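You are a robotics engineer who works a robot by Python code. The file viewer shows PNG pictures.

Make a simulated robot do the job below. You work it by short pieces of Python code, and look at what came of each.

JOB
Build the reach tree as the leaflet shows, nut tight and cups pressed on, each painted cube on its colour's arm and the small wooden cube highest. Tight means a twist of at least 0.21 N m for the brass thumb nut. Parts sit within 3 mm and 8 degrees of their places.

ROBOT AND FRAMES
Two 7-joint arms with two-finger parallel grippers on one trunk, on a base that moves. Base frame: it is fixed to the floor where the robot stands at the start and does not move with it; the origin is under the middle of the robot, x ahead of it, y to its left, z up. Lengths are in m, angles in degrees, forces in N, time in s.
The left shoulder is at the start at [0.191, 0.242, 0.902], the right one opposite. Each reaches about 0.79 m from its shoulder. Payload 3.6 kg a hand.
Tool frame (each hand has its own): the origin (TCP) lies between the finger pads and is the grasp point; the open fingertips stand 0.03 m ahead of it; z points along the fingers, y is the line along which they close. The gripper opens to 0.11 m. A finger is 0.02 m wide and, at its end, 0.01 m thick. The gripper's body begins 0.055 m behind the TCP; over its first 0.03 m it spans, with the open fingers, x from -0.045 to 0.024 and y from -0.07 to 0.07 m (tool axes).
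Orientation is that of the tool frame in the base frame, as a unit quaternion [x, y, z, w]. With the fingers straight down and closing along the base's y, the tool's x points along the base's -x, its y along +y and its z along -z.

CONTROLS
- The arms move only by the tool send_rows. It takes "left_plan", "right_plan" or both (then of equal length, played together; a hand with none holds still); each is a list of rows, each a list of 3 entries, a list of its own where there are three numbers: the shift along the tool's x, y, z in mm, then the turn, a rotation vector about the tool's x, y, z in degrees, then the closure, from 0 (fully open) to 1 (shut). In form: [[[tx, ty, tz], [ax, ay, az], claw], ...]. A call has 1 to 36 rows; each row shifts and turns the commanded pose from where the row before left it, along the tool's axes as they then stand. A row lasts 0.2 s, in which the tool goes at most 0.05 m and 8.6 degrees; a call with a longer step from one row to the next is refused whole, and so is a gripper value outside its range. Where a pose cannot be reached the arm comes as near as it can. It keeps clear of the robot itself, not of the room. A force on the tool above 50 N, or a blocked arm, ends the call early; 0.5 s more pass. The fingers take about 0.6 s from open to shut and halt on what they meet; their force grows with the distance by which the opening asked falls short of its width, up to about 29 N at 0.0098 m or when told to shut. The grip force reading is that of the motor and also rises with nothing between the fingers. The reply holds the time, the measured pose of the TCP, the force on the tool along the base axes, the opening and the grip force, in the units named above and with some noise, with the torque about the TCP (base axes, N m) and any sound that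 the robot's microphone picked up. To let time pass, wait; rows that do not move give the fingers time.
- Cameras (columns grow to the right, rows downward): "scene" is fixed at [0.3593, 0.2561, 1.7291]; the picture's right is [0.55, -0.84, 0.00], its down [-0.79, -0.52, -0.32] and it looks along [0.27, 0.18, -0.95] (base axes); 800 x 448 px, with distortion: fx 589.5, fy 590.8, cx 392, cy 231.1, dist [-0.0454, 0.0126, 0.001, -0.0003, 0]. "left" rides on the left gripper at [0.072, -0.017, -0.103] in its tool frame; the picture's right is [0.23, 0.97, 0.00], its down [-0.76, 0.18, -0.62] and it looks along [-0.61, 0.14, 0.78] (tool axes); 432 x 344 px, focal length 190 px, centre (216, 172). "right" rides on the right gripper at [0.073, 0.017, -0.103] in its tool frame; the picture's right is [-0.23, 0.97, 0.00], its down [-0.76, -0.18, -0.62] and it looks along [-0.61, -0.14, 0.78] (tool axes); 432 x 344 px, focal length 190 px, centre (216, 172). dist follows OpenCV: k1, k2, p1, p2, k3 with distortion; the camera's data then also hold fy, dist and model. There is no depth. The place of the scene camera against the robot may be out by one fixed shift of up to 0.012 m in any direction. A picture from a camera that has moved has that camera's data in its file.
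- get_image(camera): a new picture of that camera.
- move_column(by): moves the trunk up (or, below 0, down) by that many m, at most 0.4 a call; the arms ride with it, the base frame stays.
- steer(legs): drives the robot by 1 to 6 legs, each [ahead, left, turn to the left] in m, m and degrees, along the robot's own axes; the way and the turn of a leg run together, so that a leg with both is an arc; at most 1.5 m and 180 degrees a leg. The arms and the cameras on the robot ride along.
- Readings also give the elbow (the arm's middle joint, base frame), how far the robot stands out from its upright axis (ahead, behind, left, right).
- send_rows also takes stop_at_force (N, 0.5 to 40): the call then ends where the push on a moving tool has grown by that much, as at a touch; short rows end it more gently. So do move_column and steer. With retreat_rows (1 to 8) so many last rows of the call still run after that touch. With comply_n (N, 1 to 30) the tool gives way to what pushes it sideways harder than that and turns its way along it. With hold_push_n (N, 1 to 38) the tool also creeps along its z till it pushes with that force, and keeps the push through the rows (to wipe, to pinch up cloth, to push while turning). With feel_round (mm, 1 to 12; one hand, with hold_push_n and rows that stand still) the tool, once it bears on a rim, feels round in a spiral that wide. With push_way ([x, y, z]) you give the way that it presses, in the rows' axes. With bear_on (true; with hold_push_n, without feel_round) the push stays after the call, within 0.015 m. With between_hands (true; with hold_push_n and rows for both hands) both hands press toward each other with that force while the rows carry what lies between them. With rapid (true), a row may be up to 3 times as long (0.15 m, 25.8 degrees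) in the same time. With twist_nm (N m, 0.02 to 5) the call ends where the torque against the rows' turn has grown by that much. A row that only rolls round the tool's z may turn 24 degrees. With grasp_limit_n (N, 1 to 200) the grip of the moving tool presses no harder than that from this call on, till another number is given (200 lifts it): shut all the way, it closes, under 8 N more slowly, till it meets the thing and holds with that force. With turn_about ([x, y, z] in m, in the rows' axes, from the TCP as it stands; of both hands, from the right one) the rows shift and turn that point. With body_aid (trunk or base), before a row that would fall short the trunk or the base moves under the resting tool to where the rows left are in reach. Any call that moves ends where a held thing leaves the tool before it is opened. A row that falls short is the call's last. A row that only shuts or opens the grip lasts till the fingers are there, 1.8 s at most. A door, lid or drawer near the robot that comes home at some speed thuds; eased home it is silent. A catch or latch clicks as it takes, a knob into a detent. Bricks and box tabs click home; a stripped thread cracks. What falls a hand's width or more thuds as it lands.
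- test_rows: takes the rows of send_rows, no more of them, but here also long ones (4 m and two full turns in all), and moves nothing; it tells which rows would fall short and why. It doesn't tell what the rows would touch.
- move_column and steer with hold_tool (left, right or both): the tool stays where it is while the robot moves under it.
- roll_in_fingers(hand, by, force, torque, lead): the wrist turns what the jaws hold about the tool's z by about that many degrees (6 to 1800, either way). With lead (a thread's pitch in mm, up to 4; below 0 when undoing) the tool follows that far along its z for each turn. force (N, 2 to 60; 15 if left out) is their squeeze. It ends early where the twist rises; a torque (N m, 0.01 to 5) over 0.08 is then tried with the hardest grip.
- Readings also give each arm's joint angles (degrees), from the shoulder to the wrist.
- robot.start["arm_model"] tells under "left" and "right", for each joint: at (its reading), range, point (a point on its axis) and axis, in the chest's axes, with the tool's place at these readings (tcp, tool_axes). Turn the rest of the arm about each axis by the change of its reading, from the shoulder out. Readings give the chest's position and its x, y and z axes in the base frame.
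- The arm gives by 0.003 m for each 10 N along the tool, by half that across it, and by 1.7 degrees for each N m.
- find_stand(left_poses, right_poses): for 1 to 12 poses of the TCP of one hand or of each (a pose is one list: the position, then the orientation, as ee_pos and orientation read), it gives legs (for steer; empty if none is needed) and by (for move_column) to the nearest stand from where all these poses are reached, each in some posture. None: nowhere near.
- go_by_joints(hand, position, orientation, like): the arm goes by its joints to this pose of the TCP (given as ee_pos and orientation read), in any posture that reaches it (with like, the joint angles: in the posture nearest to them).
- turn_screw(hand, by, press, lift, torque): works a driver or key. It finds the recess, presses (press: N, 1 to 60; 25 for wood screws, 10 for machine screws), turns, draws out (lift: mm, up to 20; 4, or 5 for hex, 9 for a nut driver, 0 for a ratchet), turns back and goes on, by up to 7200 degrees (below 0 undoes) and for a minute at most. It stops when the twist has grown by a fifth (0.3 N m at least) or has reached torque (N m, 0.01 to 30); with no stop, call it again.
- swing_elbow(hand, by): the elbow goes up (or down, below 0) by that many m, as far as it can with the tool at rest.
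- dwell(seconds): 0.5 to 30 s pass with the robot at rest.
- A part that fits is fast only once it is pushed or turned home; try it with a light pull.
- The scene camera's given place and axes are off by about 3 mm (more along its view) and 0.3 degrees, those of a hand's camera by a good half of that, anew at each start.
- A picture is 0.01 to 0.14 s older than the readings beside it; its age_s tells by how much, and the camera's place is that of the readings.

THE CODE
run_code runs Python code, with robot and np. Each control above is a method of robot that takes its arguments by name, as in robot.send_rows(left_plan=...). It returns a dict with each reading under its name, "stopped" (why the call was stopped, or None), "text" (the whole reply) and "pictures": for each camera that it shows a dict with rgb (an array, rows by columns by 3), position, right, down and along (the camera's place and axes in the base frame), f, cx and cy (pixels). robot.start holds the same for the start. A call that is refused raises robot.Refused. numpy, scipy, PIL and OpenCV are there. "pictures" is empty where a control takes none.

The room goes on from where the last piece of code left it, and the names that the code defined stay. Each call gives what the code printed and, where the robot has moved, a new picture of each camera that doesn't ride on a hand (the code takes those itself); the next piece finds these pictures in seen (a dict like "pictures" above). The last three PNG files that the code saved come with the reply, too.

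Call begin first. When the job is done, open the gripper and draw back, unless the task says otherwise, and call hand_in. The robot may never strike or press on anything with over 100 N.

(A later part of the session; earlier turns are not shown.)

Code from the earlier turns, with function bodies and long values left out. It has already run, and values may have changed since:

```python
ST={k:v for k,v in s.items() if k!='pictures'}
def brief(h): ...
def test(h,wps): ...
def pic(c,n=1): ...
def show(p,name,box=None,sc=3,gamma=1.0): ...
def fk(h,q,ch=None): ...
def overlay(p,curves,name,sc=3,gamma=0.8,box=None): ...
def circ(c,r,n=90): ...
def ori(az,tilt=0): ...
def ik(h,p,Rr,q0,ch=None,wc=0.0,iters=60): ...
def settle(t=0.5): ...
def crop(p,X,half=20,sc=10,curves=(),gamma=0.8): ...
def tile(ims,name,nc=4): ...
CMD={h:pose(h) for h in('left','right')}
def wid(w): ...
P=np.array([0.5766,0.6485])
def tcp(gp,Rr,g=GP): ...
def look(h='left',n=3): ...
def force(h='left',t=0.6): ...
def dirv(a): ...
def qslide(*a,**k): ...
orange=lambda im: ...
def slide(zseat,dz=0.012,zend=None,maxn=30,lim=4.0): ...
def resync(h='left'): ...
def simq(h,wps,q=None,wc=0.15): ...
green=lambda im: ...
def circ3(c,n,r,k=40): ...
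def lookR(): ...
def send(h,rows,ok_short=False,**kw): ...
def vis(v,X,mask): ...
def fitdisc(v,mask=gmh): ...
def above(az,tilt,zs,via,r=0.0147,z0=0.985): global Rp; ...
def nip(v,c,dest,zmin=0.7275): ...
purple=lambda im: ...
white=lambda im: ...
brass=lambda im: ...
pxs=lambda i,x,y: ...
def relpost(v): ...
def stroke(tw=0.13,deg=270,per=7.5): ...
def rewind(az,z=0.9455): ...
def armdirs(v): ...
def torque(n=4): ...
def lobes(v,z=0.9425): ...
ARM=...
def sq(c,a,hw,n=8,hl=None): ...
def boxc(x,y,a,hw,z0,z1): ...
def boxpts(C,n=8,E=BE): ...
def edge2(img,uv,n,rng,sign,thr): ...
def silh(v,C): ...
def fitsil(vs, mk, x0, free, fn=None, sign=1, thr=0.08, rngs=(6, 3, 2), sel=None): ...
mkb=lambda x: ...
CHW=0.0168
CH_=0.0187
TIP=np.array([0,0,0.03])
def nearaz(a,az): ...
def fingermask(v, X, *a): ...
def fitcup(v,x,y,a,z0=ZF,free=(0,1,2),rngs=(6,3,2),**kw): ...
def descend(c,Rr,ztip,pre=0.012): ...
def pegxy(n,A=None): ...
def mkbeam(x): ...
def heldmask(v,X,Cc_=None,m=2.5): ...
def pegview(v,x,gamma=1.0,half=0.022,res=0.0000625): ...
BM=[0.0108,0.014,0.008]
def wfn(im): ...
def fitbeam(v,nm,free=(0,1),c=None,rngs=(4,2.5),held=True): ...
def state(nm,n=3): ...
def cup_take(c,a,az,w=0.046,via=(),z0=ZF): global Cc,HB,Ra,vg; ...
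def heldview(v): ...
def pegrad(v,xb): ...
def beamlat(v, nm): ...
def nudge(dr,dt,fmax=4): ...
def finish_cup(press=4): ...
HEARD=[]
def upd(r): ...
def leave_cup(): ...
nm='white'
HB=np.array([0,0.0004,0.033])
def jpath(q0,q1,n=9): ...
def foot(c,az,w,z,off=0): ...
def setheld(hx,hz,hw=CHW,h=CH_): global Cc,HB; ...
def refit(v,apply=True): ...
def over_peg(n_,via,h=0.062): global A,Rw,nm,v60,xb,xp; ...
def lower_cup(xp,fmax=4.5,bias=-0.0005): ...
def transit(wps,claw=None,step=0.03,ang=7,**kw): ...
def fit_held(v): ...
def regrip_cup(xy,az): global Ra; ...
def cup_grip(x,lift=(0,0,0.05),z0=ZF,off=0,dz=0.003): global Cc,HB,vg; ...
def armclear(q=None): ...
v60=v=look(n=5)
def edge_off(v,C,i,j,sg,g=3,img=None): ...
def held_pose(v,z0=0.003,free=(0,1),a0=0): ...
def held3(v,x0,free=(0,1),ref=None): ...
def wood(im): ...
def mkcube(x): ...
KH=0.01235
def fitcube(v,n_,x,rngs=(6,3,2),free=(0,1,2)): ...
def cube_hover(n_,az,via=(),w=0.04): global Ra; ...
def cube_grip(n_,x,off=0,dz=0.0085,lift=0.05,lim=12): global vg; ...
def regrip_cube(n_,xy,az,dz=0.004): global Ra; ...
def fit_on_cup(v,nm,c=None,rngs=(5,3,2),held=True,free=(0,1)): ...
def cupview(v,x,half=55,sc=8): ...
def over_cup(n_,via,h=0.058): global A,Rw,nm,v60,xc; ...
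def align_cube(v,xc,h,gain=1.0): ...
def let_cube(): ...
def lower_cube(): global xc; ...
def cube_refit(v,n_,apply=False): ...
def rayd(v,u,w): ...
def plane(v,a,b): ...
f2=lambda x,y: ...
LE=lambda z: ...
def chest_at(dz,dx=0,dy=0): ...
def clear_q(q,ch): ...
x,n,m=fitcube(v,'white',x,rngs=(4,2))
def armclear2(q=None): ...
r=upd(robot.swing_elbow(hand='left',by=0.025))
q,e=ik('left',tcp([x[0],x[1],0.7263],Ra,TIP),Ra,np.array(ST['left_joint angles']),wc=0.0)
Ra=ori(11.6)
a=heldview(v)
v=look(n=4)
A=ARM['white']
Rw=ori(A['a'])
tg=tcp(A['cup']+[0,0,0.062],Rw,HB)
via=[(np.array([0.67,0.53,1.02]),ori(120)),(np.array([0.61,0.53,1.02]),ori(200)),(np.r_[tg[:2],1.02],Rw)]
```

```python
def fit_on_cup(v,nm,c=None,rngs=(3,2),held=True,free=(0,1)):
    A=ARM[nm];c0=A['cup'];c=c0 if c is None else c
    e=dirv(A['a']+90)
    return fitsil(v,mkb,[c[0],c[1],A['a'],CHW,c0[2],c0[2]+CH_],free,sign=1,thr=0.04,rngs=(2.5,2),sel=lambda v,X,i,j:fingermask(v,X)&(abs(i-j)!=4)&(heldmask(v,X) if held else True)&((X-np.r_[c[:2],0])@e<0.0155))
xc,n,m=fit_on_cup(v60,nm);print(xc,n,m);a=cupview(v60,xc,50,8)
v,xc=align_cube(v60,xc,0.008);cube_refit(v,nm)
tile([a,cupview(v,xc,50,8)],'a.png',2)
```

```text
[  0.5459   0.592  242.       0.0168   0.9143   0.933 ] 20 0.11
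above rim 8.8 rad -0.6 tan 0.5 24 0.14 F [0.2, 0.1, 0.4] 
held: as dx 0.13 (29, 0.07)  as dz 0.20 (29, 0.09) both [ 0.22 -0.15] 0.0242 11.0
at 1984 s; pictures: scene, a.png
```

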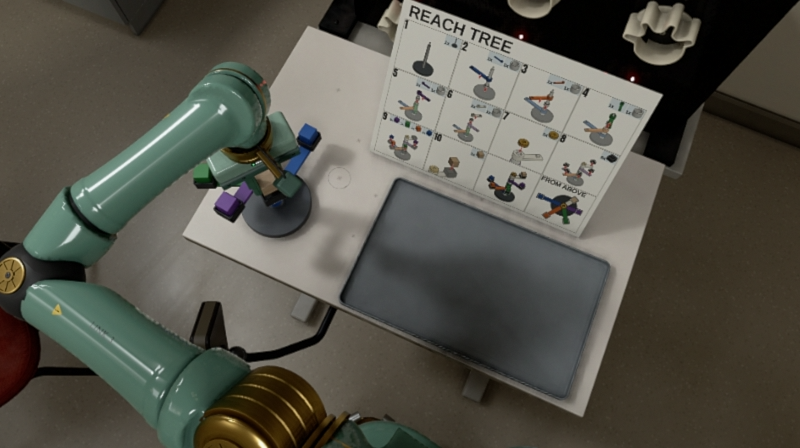

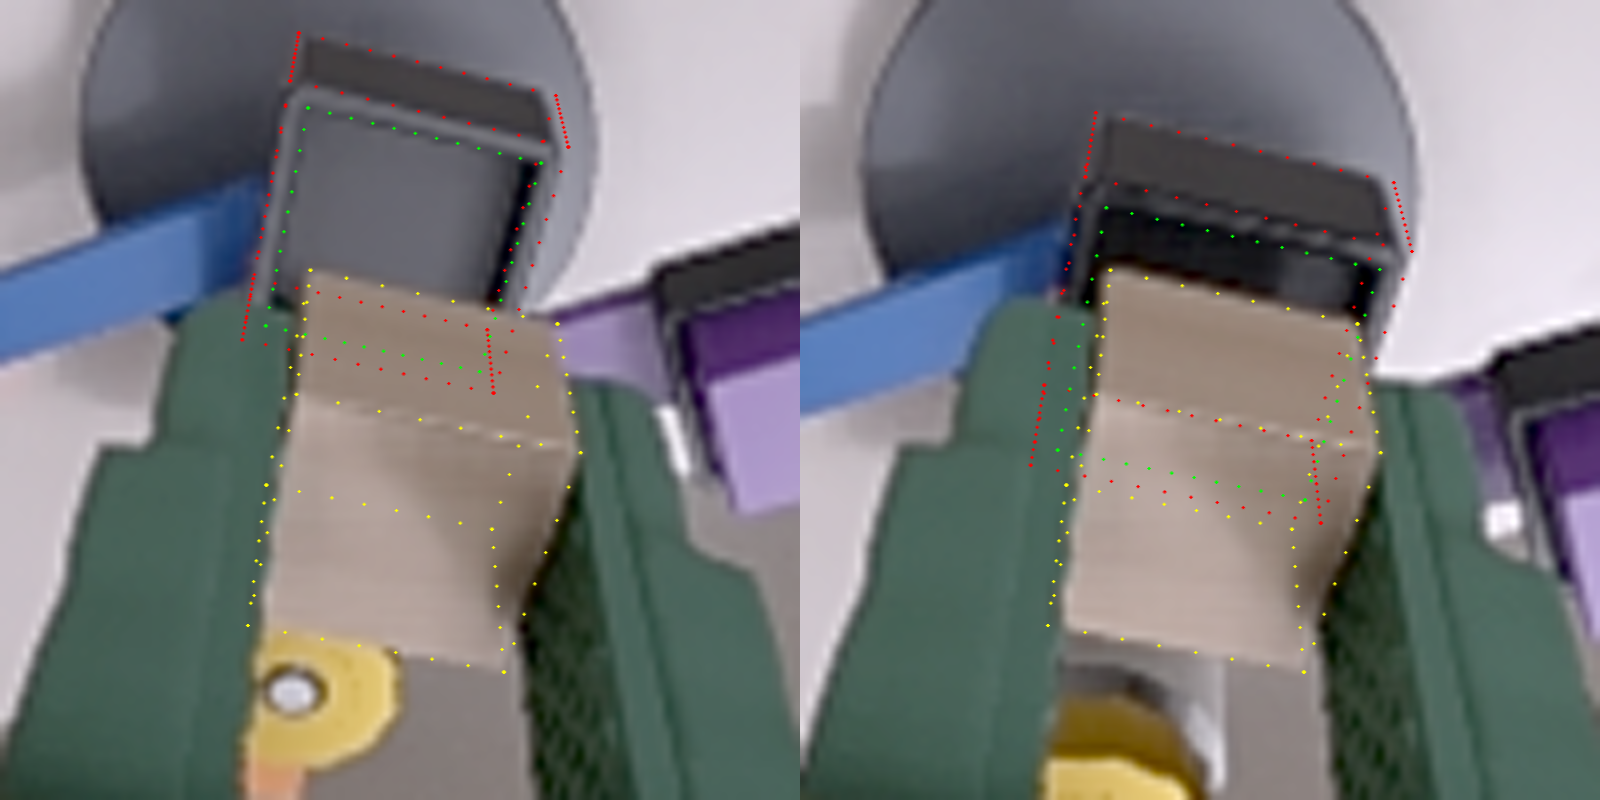

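```python
v,xc=align_cube(v,xc,0.003,0.6);a=cupview(v,xc,45,9)
v,xc=align_cube(v,xc,-0.0042,0.6);print(force());tile([a,cupview(v,xc,45,9)],'a.png',2);print(HEARD[5:])
```

```text
above rim 2.4 rad -0.7 tan -0.5 23 0.14 F [0.2, 0.3, -0.1] 
above rim -4.1 rad 0.4 tan 0.2 21 0.2 F [0.6, 0.3, -0.1] 
[-0.7  0.1 -0.1]
[]
at 1988 s; pictures: scene, a.png
```

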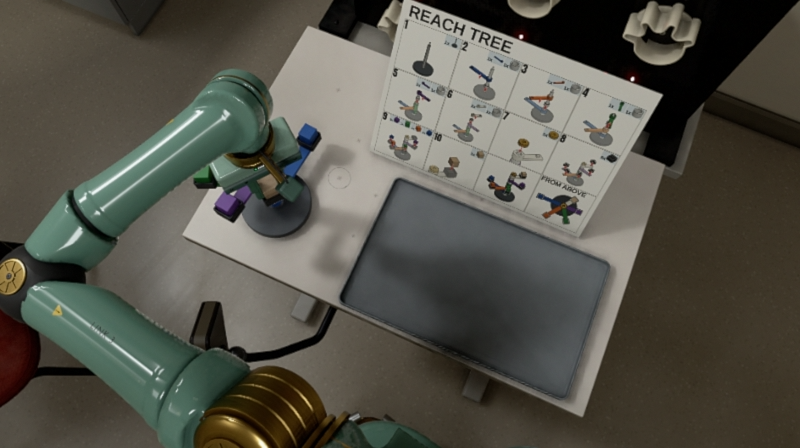

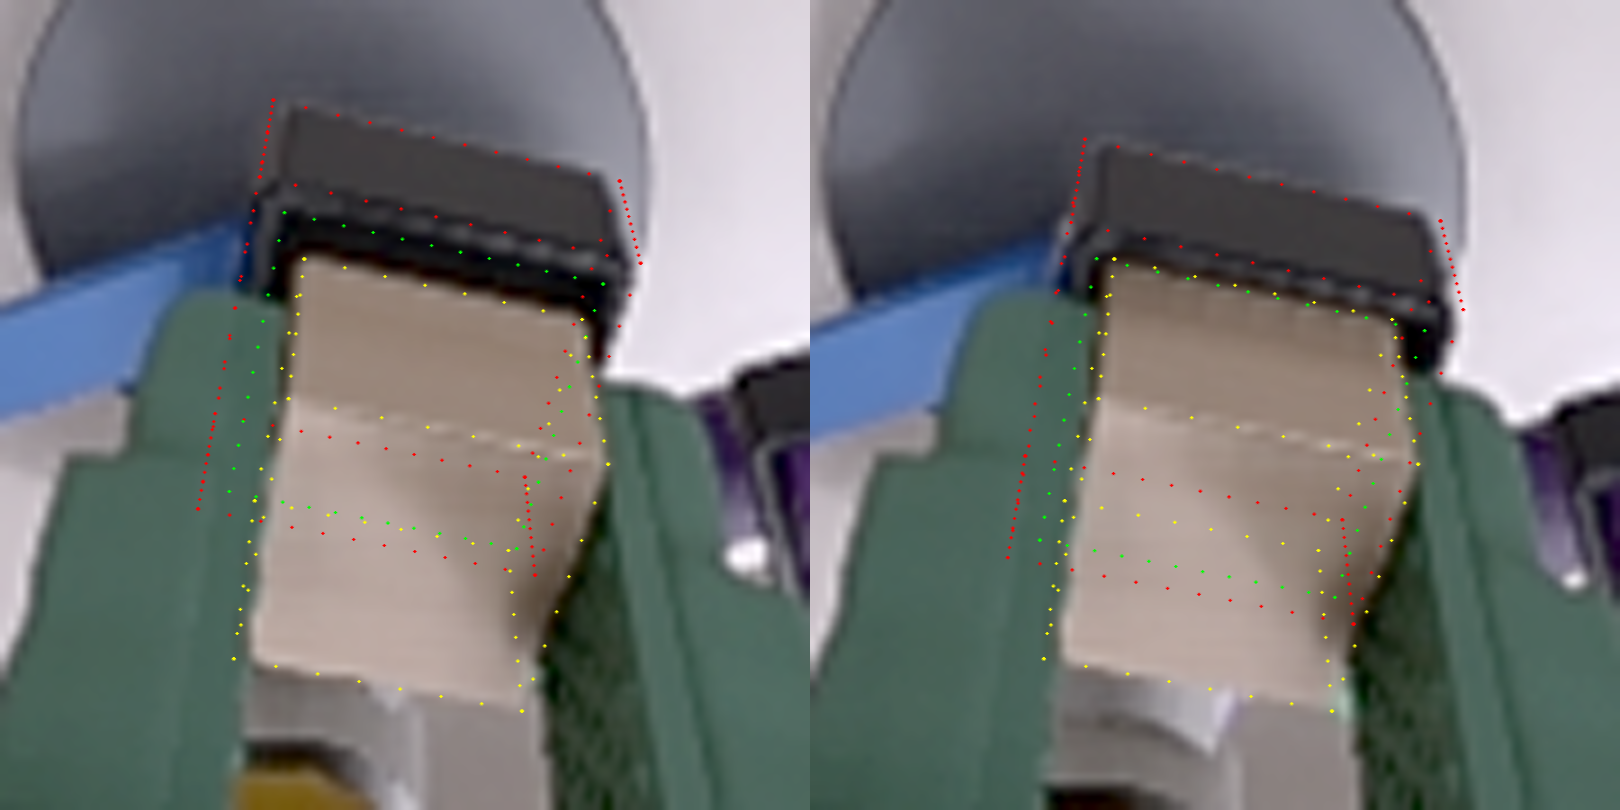

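```python
v=let_cube()
p=CMD['left'][0]
transit([(np.r_[p[:2],1.04],Rw),(np.array([0.577,0.648,1.05]),ori(235))],claw=wid(0.11))
vT=look(n=5);show(vT,'b.png',sc=3,gamma=0.75)
R_=ori(270,-50)
print(R_.apply([0,0,1]))
for az,tl,pp in[(90,50,[0.62,0.46,0.90]),(100,55,[0.62,0.45,0.90])]:
    R_=ori(az,tl);print(R_.apply([0,0,1]),test('left',[(np.array([0.63,0.45,1.03]),ori(150)),(np.array([0.63,0.42,1.0]),ori(az)),(np.array(pp),R_)]))
print(HEARD[5:])
```

```text
[-0.4, 0.9, 0.2]
grip 0.0292 0.1 [-0.9, -0.1, 0.3]
grip 0.0423 0.0 [-0.7, -0.9, -0.6]
[  0.5455   0.5924 242.       0.0168   0.9143   0.933 ] 31 0.11
[]
left p=[0.5758 0.6479 1.0487] yaw=55.2 z=[ 0.004 -0.007 -1.   ] F=[0.3, 0.5, 0.0] T=[0.0, 0.02, -0.02] w=0.1094 g=0.1 t=1994.2 err [-1.2 -0.1 -1.3] [-0.4 -0.2  0.2] el [0.3  0.67 1.14]
[138.1, 93.0, -106.5, 102.6, 148.9, -142.6, 121.6]
[ 0.      0.766  -0.6428]
[ 0.      0.766  -0.6428] every row is in reach
[-0.1422  0.8067 -0.5736] every row is in reach
[]
at 1995 s; pictures: scene, a.png, b.png
```

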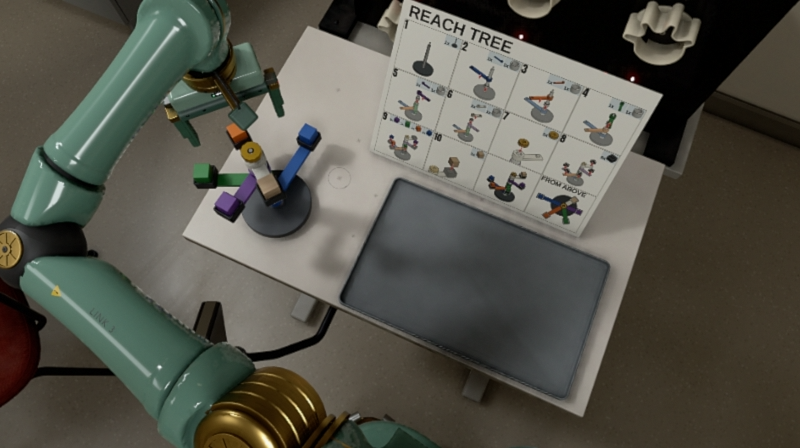

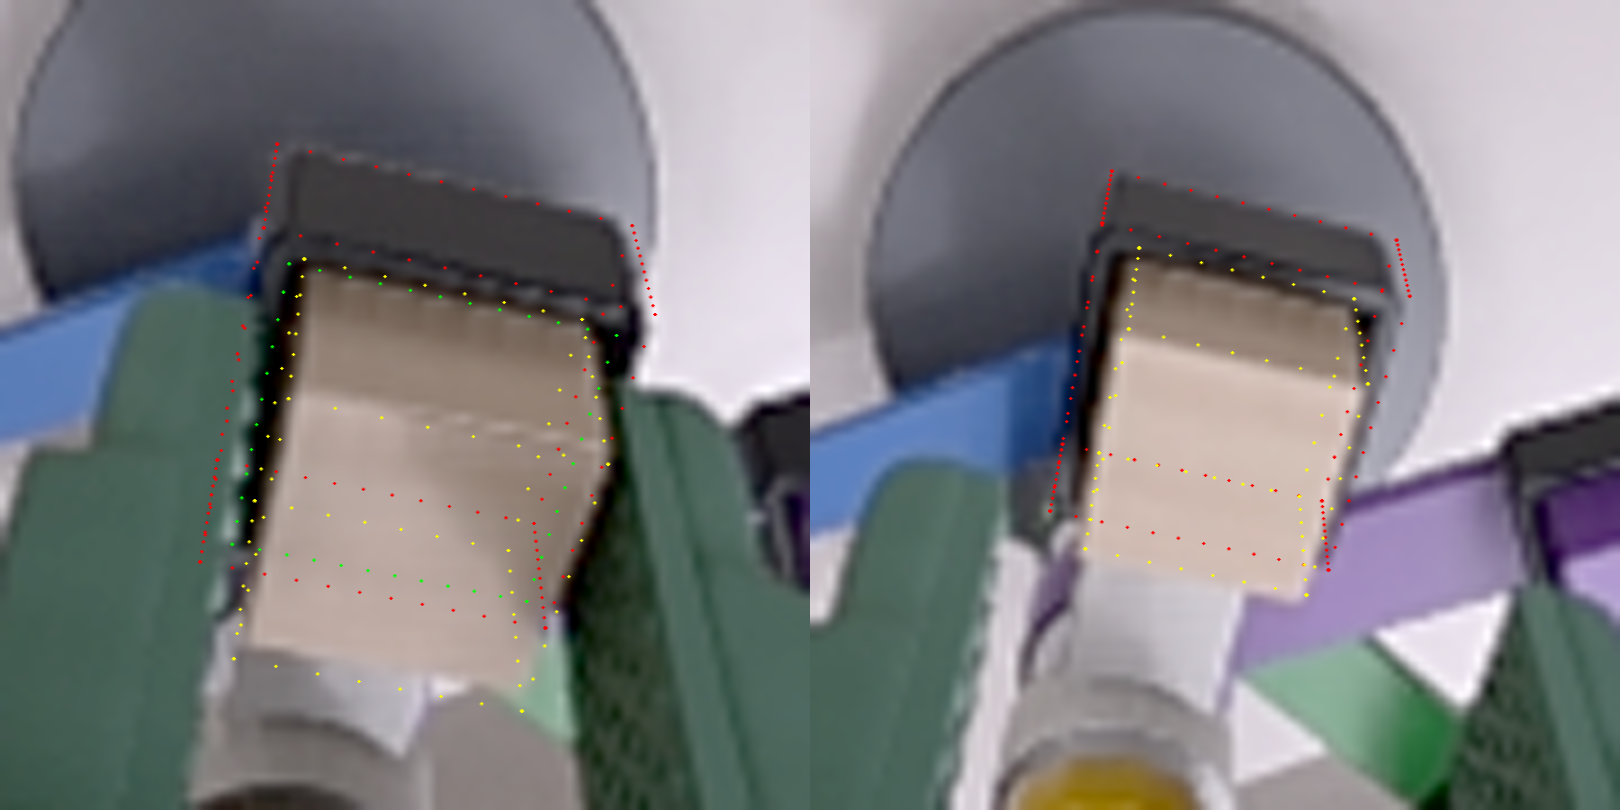

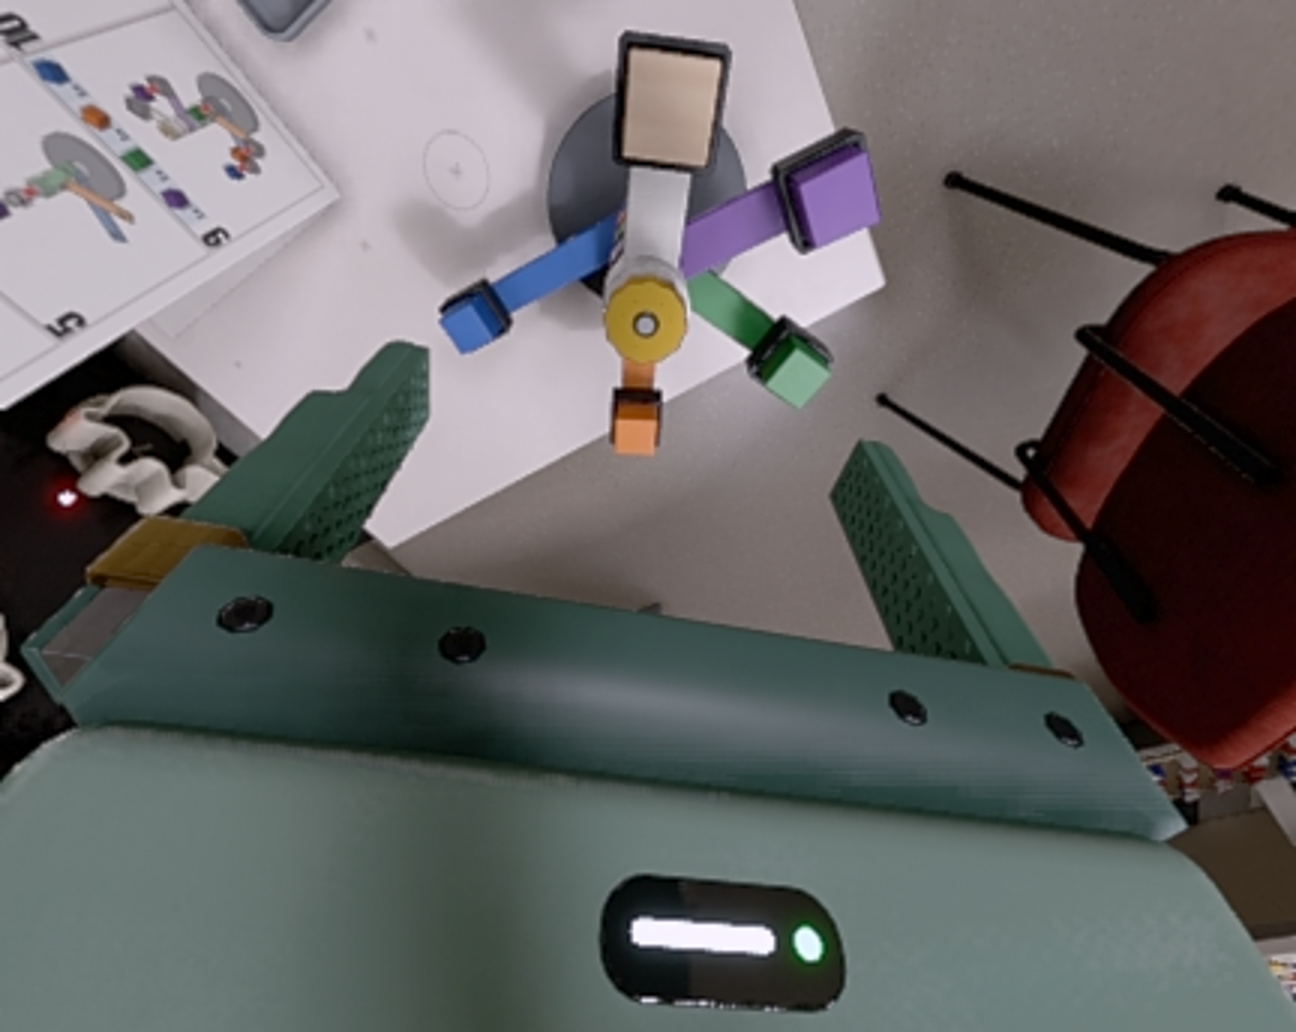

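```python
wps=[(np.array([0.60,0.52,1.05]),ori(200)),(np.array([0.70,0.30,1.0]),ori(185)),(np.array([0.74,0.25,0.90]),ori(188))]
simq('left',wps)
transit(wps)
v=look(n=5);show(v,'a.png',sc=3,gamma=0.9)
w2=[(np.array([0.66,0.33,0.98]),ori(130)),(np.array([0.64,0.38,0.95]),ori(100,30)),(np.array([0.62,0.44,0.88]),ori(100,70))]
print(test('left',w2));simq('left',w2)
sc=pic('scene',4);show(sc,'b.png',box=(470,130,620,240),sc=8)
```

```text
[ 124.   82.  -94.  116.  149. -132.  104.] 0.0 el [0.36 0.66 1.16] wr [0.6  0.52 1.24]
[ 111.   42.  -93.  104.  134. -112.  104.] 0.0 el [0.54 0.54 1.18] wr [0.7  0.3  1.19]
[  96.   30.  -91.   90.  118. -104.  101.] 0.0 el [0.57 0.49 1.11] wr [0.74 0.25 1.09]
left p=[0.74   0.2483 0.903 ] yaw=7.7 z=[ 0.    -0.004 -1.   ] F=[0.1, -0.3, -0.2] T=[0.02, -0.04, -0.02] w=0.1094 g=0.0 t=1999.4 err [ 0.  -1.7  3. ] [-0.2 -0.  -0.3] el [0.58 0.48 1.15]
[105.5, 29.0, -103.8, 90.9, 121.6, -93.4, 96.9]
every row is in reach
[ 107.   51.  -91.  115.  132. -112.   51.] 0.0 el [0.51 0.58 1.16] wr [0.66 0.33 1.17]
[ 116.   41. -112.  115.  138. -131.   39.] 0.0 el [0.54 0.54 1.19] wr [0.66 0.29 1.11]
[ 111.   19. -143.  104.  145. -142.   56.] 0.0 el [0.59 0.44 1.17] wr [0.65 0.26 0.94]
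at 2000 s; pictures: scene, a.png, b.png
```

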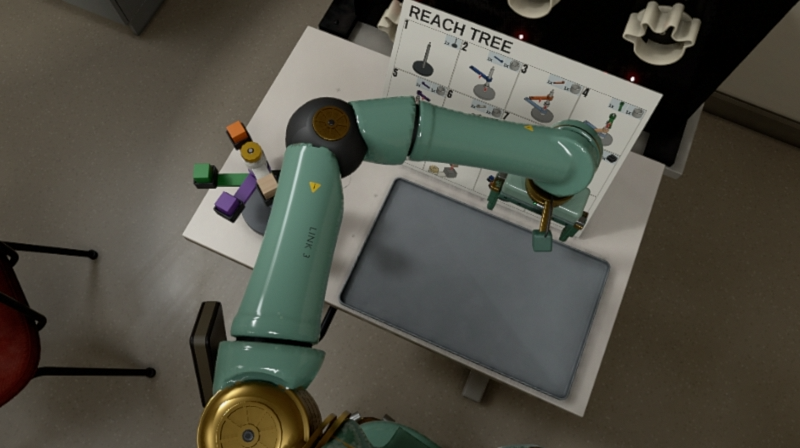

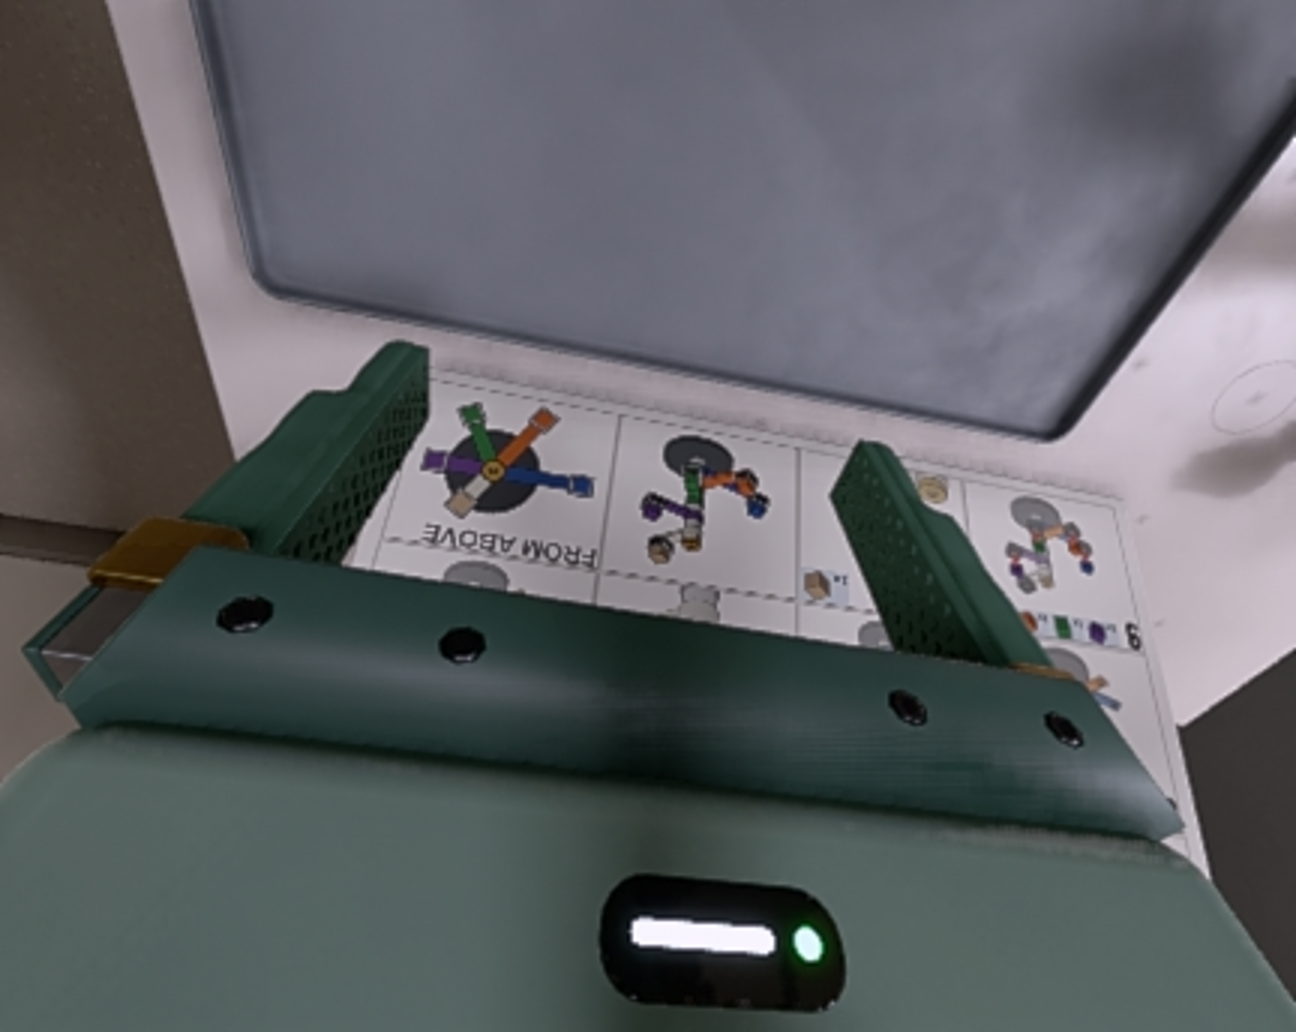

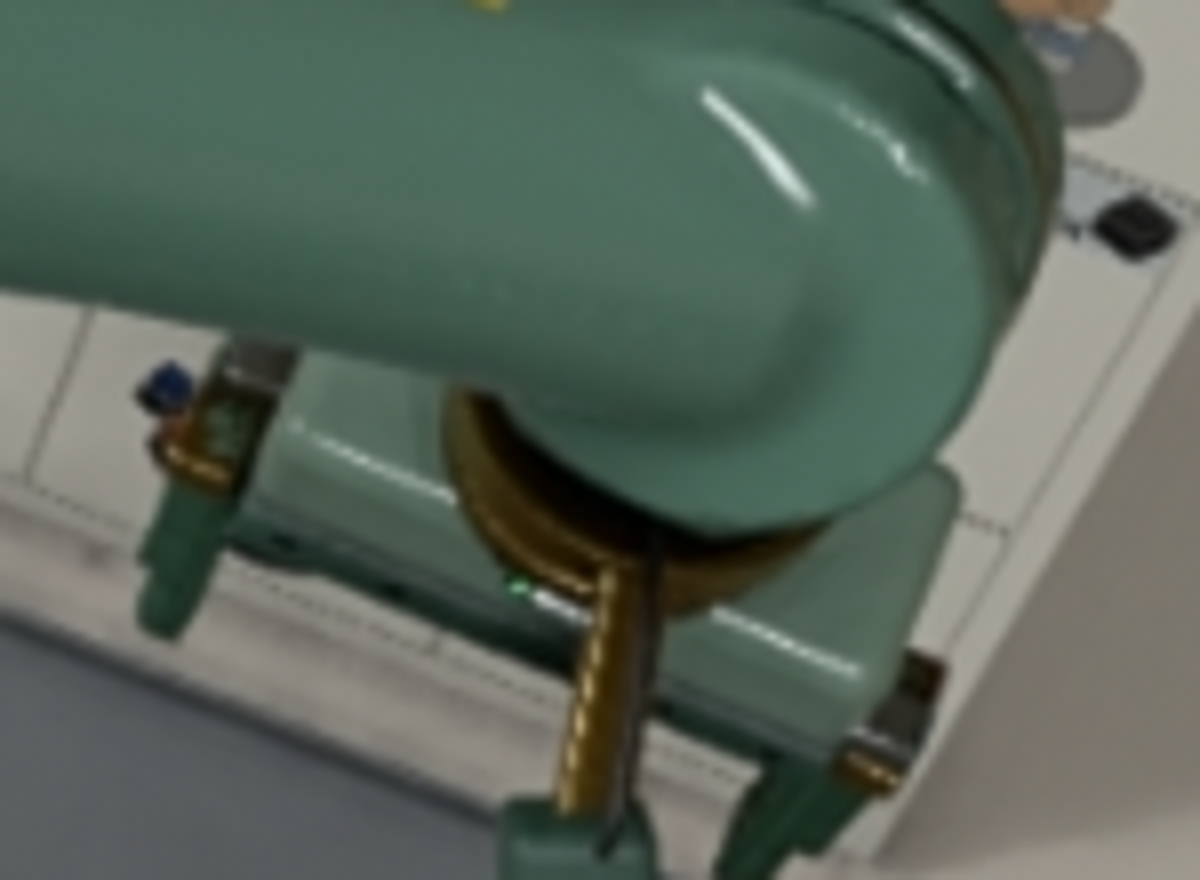

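```python
w2=[(np.array([0.66,0.33,0.98]),ori(130)),(np.array([0.64,0.38,0.95]),ori(100,30)),(np.array([0.63,0.45,0.87]),ori(100,66))]
transit(w2,step=0.025,ang=6);print(armclear())
vS=look(n=6)
cur=[]
for n_,A_ in ARM.items():
    c=A_['cup'];cur+=[(boxpts(boxc(c[0],c[1],A_['a'],CHW,c[2],c[2]+CH_),6),(255,0,0)),(boxpts(mkcube([c[0],c[1],A_['a'],KH,c[2]+0.011]),6),(255,255,0))]
overlay(vS,[],'a.png',5,0.75,box=(90,0,340,200));overlay(vS,cur,'b.png',5,0.75,box=(90,0,340,200));
```

```text
left p=[0.6285 0.449  0.8695] yaw=-80.1 z=[-0.157  0.902 -0.402] F=[0.6, -0.4, 0.3] T=[0.02, -0.01, -0.02] w=0.1094 g=0.0 t=2005.8 err [-1.5 -1.  -0.5] [ 0.3 -0.1 -0.1] el [0.58 0.47 1.15]
[108.5, 24.3, -138.4, 102.4, 139.9, -143.3, 54.0]
{'nut': np.float64(0.276), 'white': np.float64(0.237), 'purple': np.float64(0.312)}
at 2006 s; pictures: scene, a.png, b.png
```

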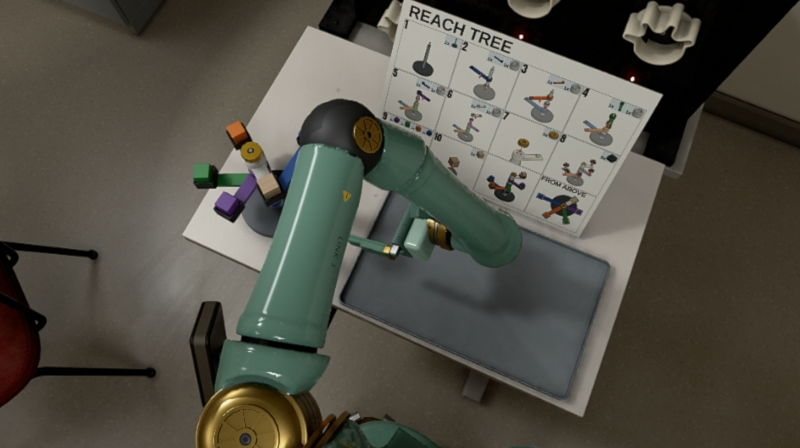

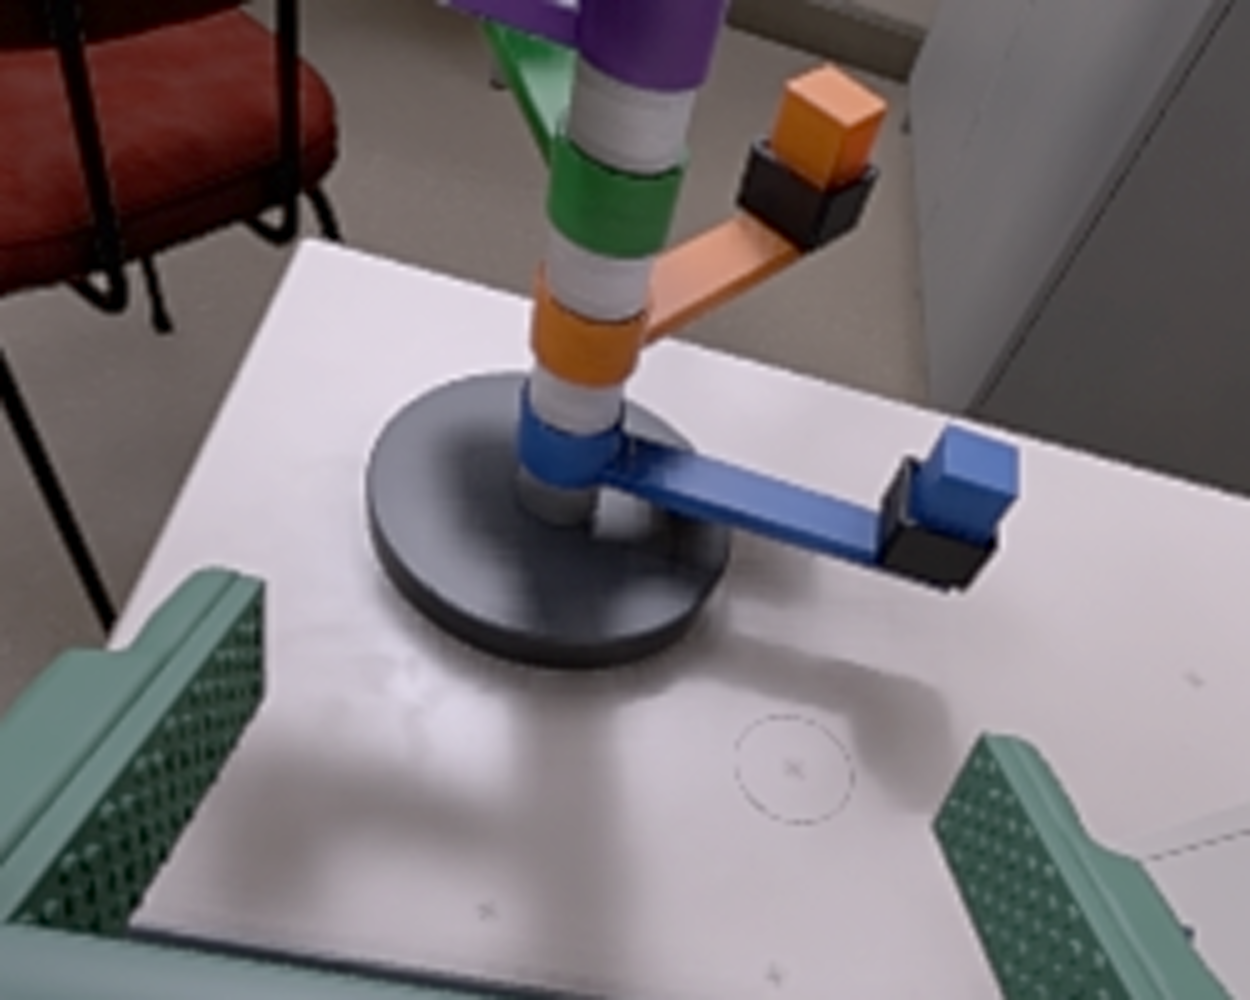

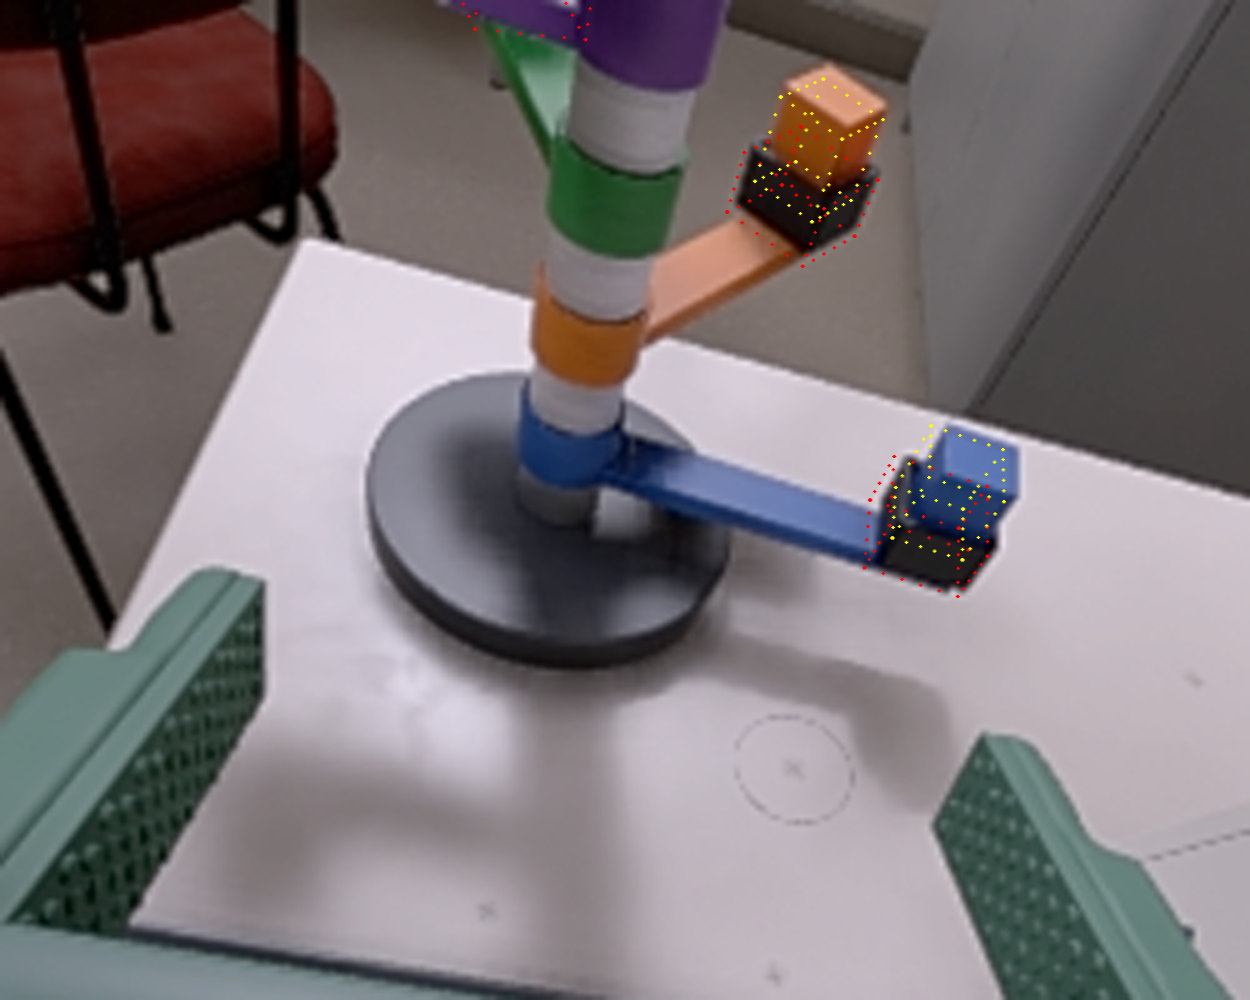

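```python
def curves_all():
    cur=[]
    for n_,A_ in ARM.items():
        c=A_['cup'];bx=mkbeam([c[0],c[1],A_['a'],c[2],*BM]);bx[[1,2,5,6]]-=(A_['r']-0.06)*dirv(A_['a'])
        cur+=[(boxpts(boxc(c[0],c[1],A_['a'],CHW,c[2],c[2]+CH_),7),(255,0,0)),(boxpts(mkcube([c[0],c[1],A_['a'],KH,c[2]+0.011]),7),(255,255,0)),(boxpts(bx,14,[(4,5),(7,6),(0,1),(3,2)]),(0,255,255))]
    return cur
transit([(np.array([0.635,0.50,0.965]),ori(100,66))],step=0.02,ang=6);print(armclear())
vS2=look(n=6);overlay(vS2,[],'a.png',5,0.75,box=(90,0,340,220))
cur=curves_all()
ims=[crop(vv,ARM[n_]['cup']+[0,0,0.012],28,9,cur,gamma=0.65)[0] for vv,n_ in[(vS,'blue'),(vS,'orange'),(vS2,'orange'),(vS2,'green'),(vS2,'purple'),(vS2,'white')]]
tile(ims,'b.png',3)
```

```text
left p=[0.6332 0.499  0.9641] yaw=-80.2 z=[-0.155  0.899 -0.409] F=[-0.1, 0.1, -0.3] T=[-0.04, 0.03, 0.01] w=0.1094 g=0.1 t=2008.2 err [-1.8 -1.  -0.9] [-0.1 -0.2 -0.2] el [0.54 0.51 1.23]
[127.8, 32.7, -143.9, 112.0, 143.4, -145.6, 46.2]
{'nut': np.float64(0.301), 'white': np.float64(0.264), 'purple': np.float64(0.337)}
at 2009 s; pictures: scene, a.png, b.png
```

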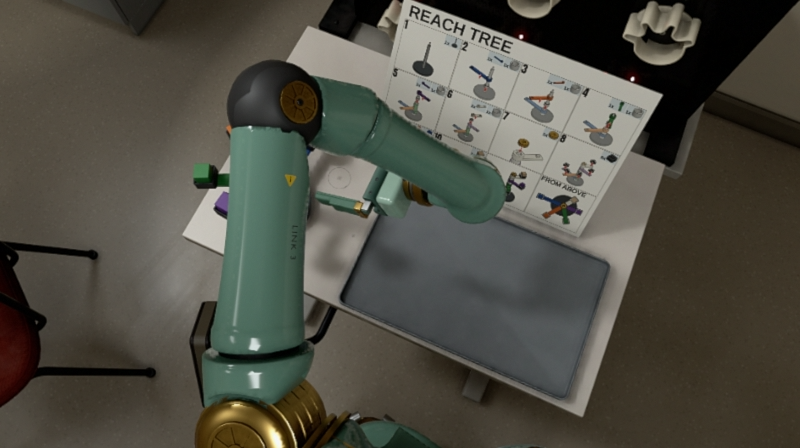

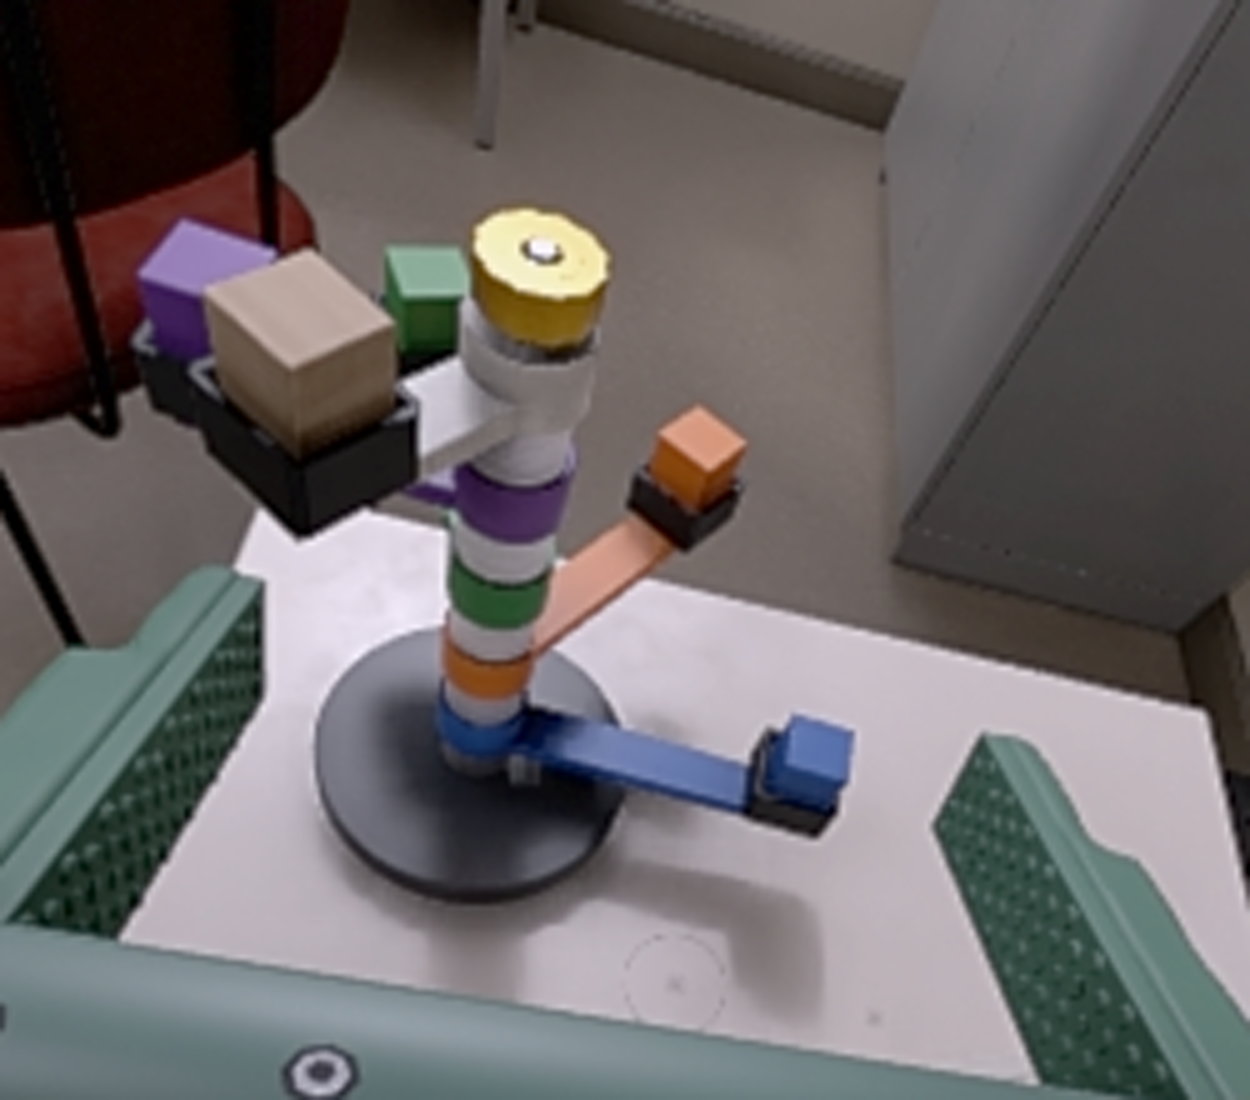

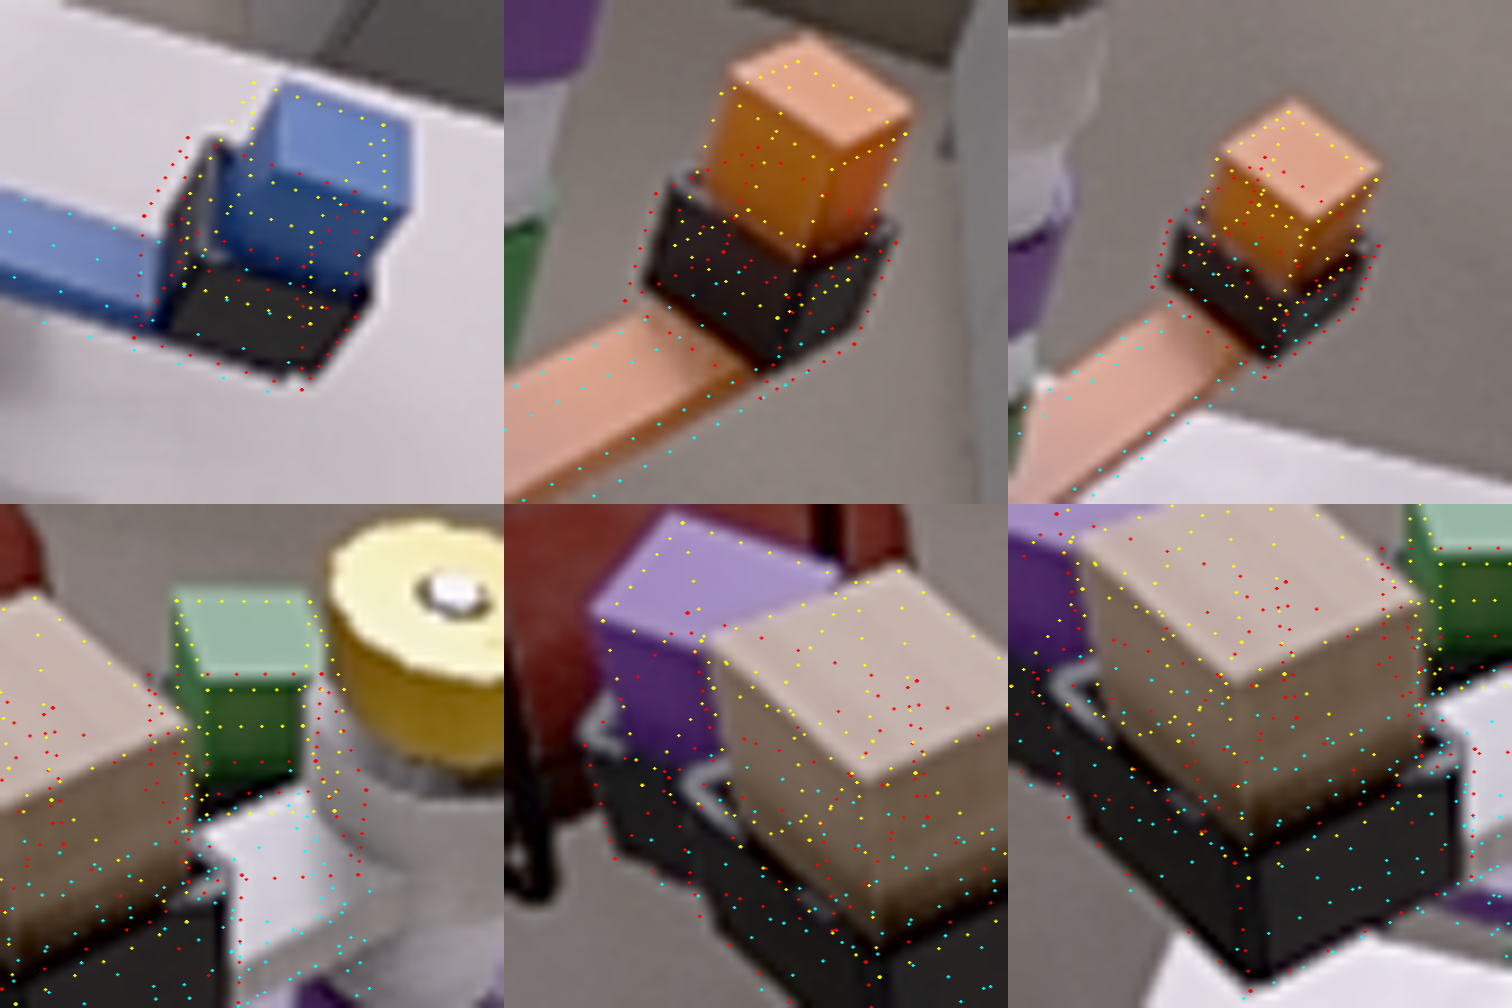

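```python
transit([(np.array([0.63,0.40,0.96]),ori(100,45)),(np.array([0.62,0.28,0.97]),ori(120,10)),(np.array([0.60,0.20,0.97]),ori(140))],step=0.025,ang=6)
settle(3);print(HEARD[5:],ST['left_gripper_width'],ST['right_gripper_width'],brief('right'),armclear())
sc=pic('scene',4);show(sc,'a.png',box=(170,90,370,260),sc=6)
```

```text
left p=[0.6013 0.1998 0.9684] yaw=-39.9 z=[ 0.004 -0.001 -1.   ] F=[0.3, 0.3, 0.2] T=[-0.02, -0.01, 0.03] w=0.1094 g=0.0 t=2013.0 err [ 1.3 -0.2 -1.6] [-0.1 -0.2  0.1] el [0.57 0.48 1.21]
[117.9, 29.0, -102.8, 121.0, 128.5, -94.2, 77.9]
[] 0.1094 0.11 right p=[ 0.5557 -0.1654  0.9883] yaw=-143.6 z=[ 0.033  0.11  -0.993] F=[-0.4, 0.7, 0.7] T=[-0.01, 0.0, -0.02] w=0.11 g=0.1 t=2016.0 {'nut': np.float64(0.314), 'white': np.float64(0.282), 'purple': np.float64(0.341)}
at 2016 s; pictures: scene, a.png
```

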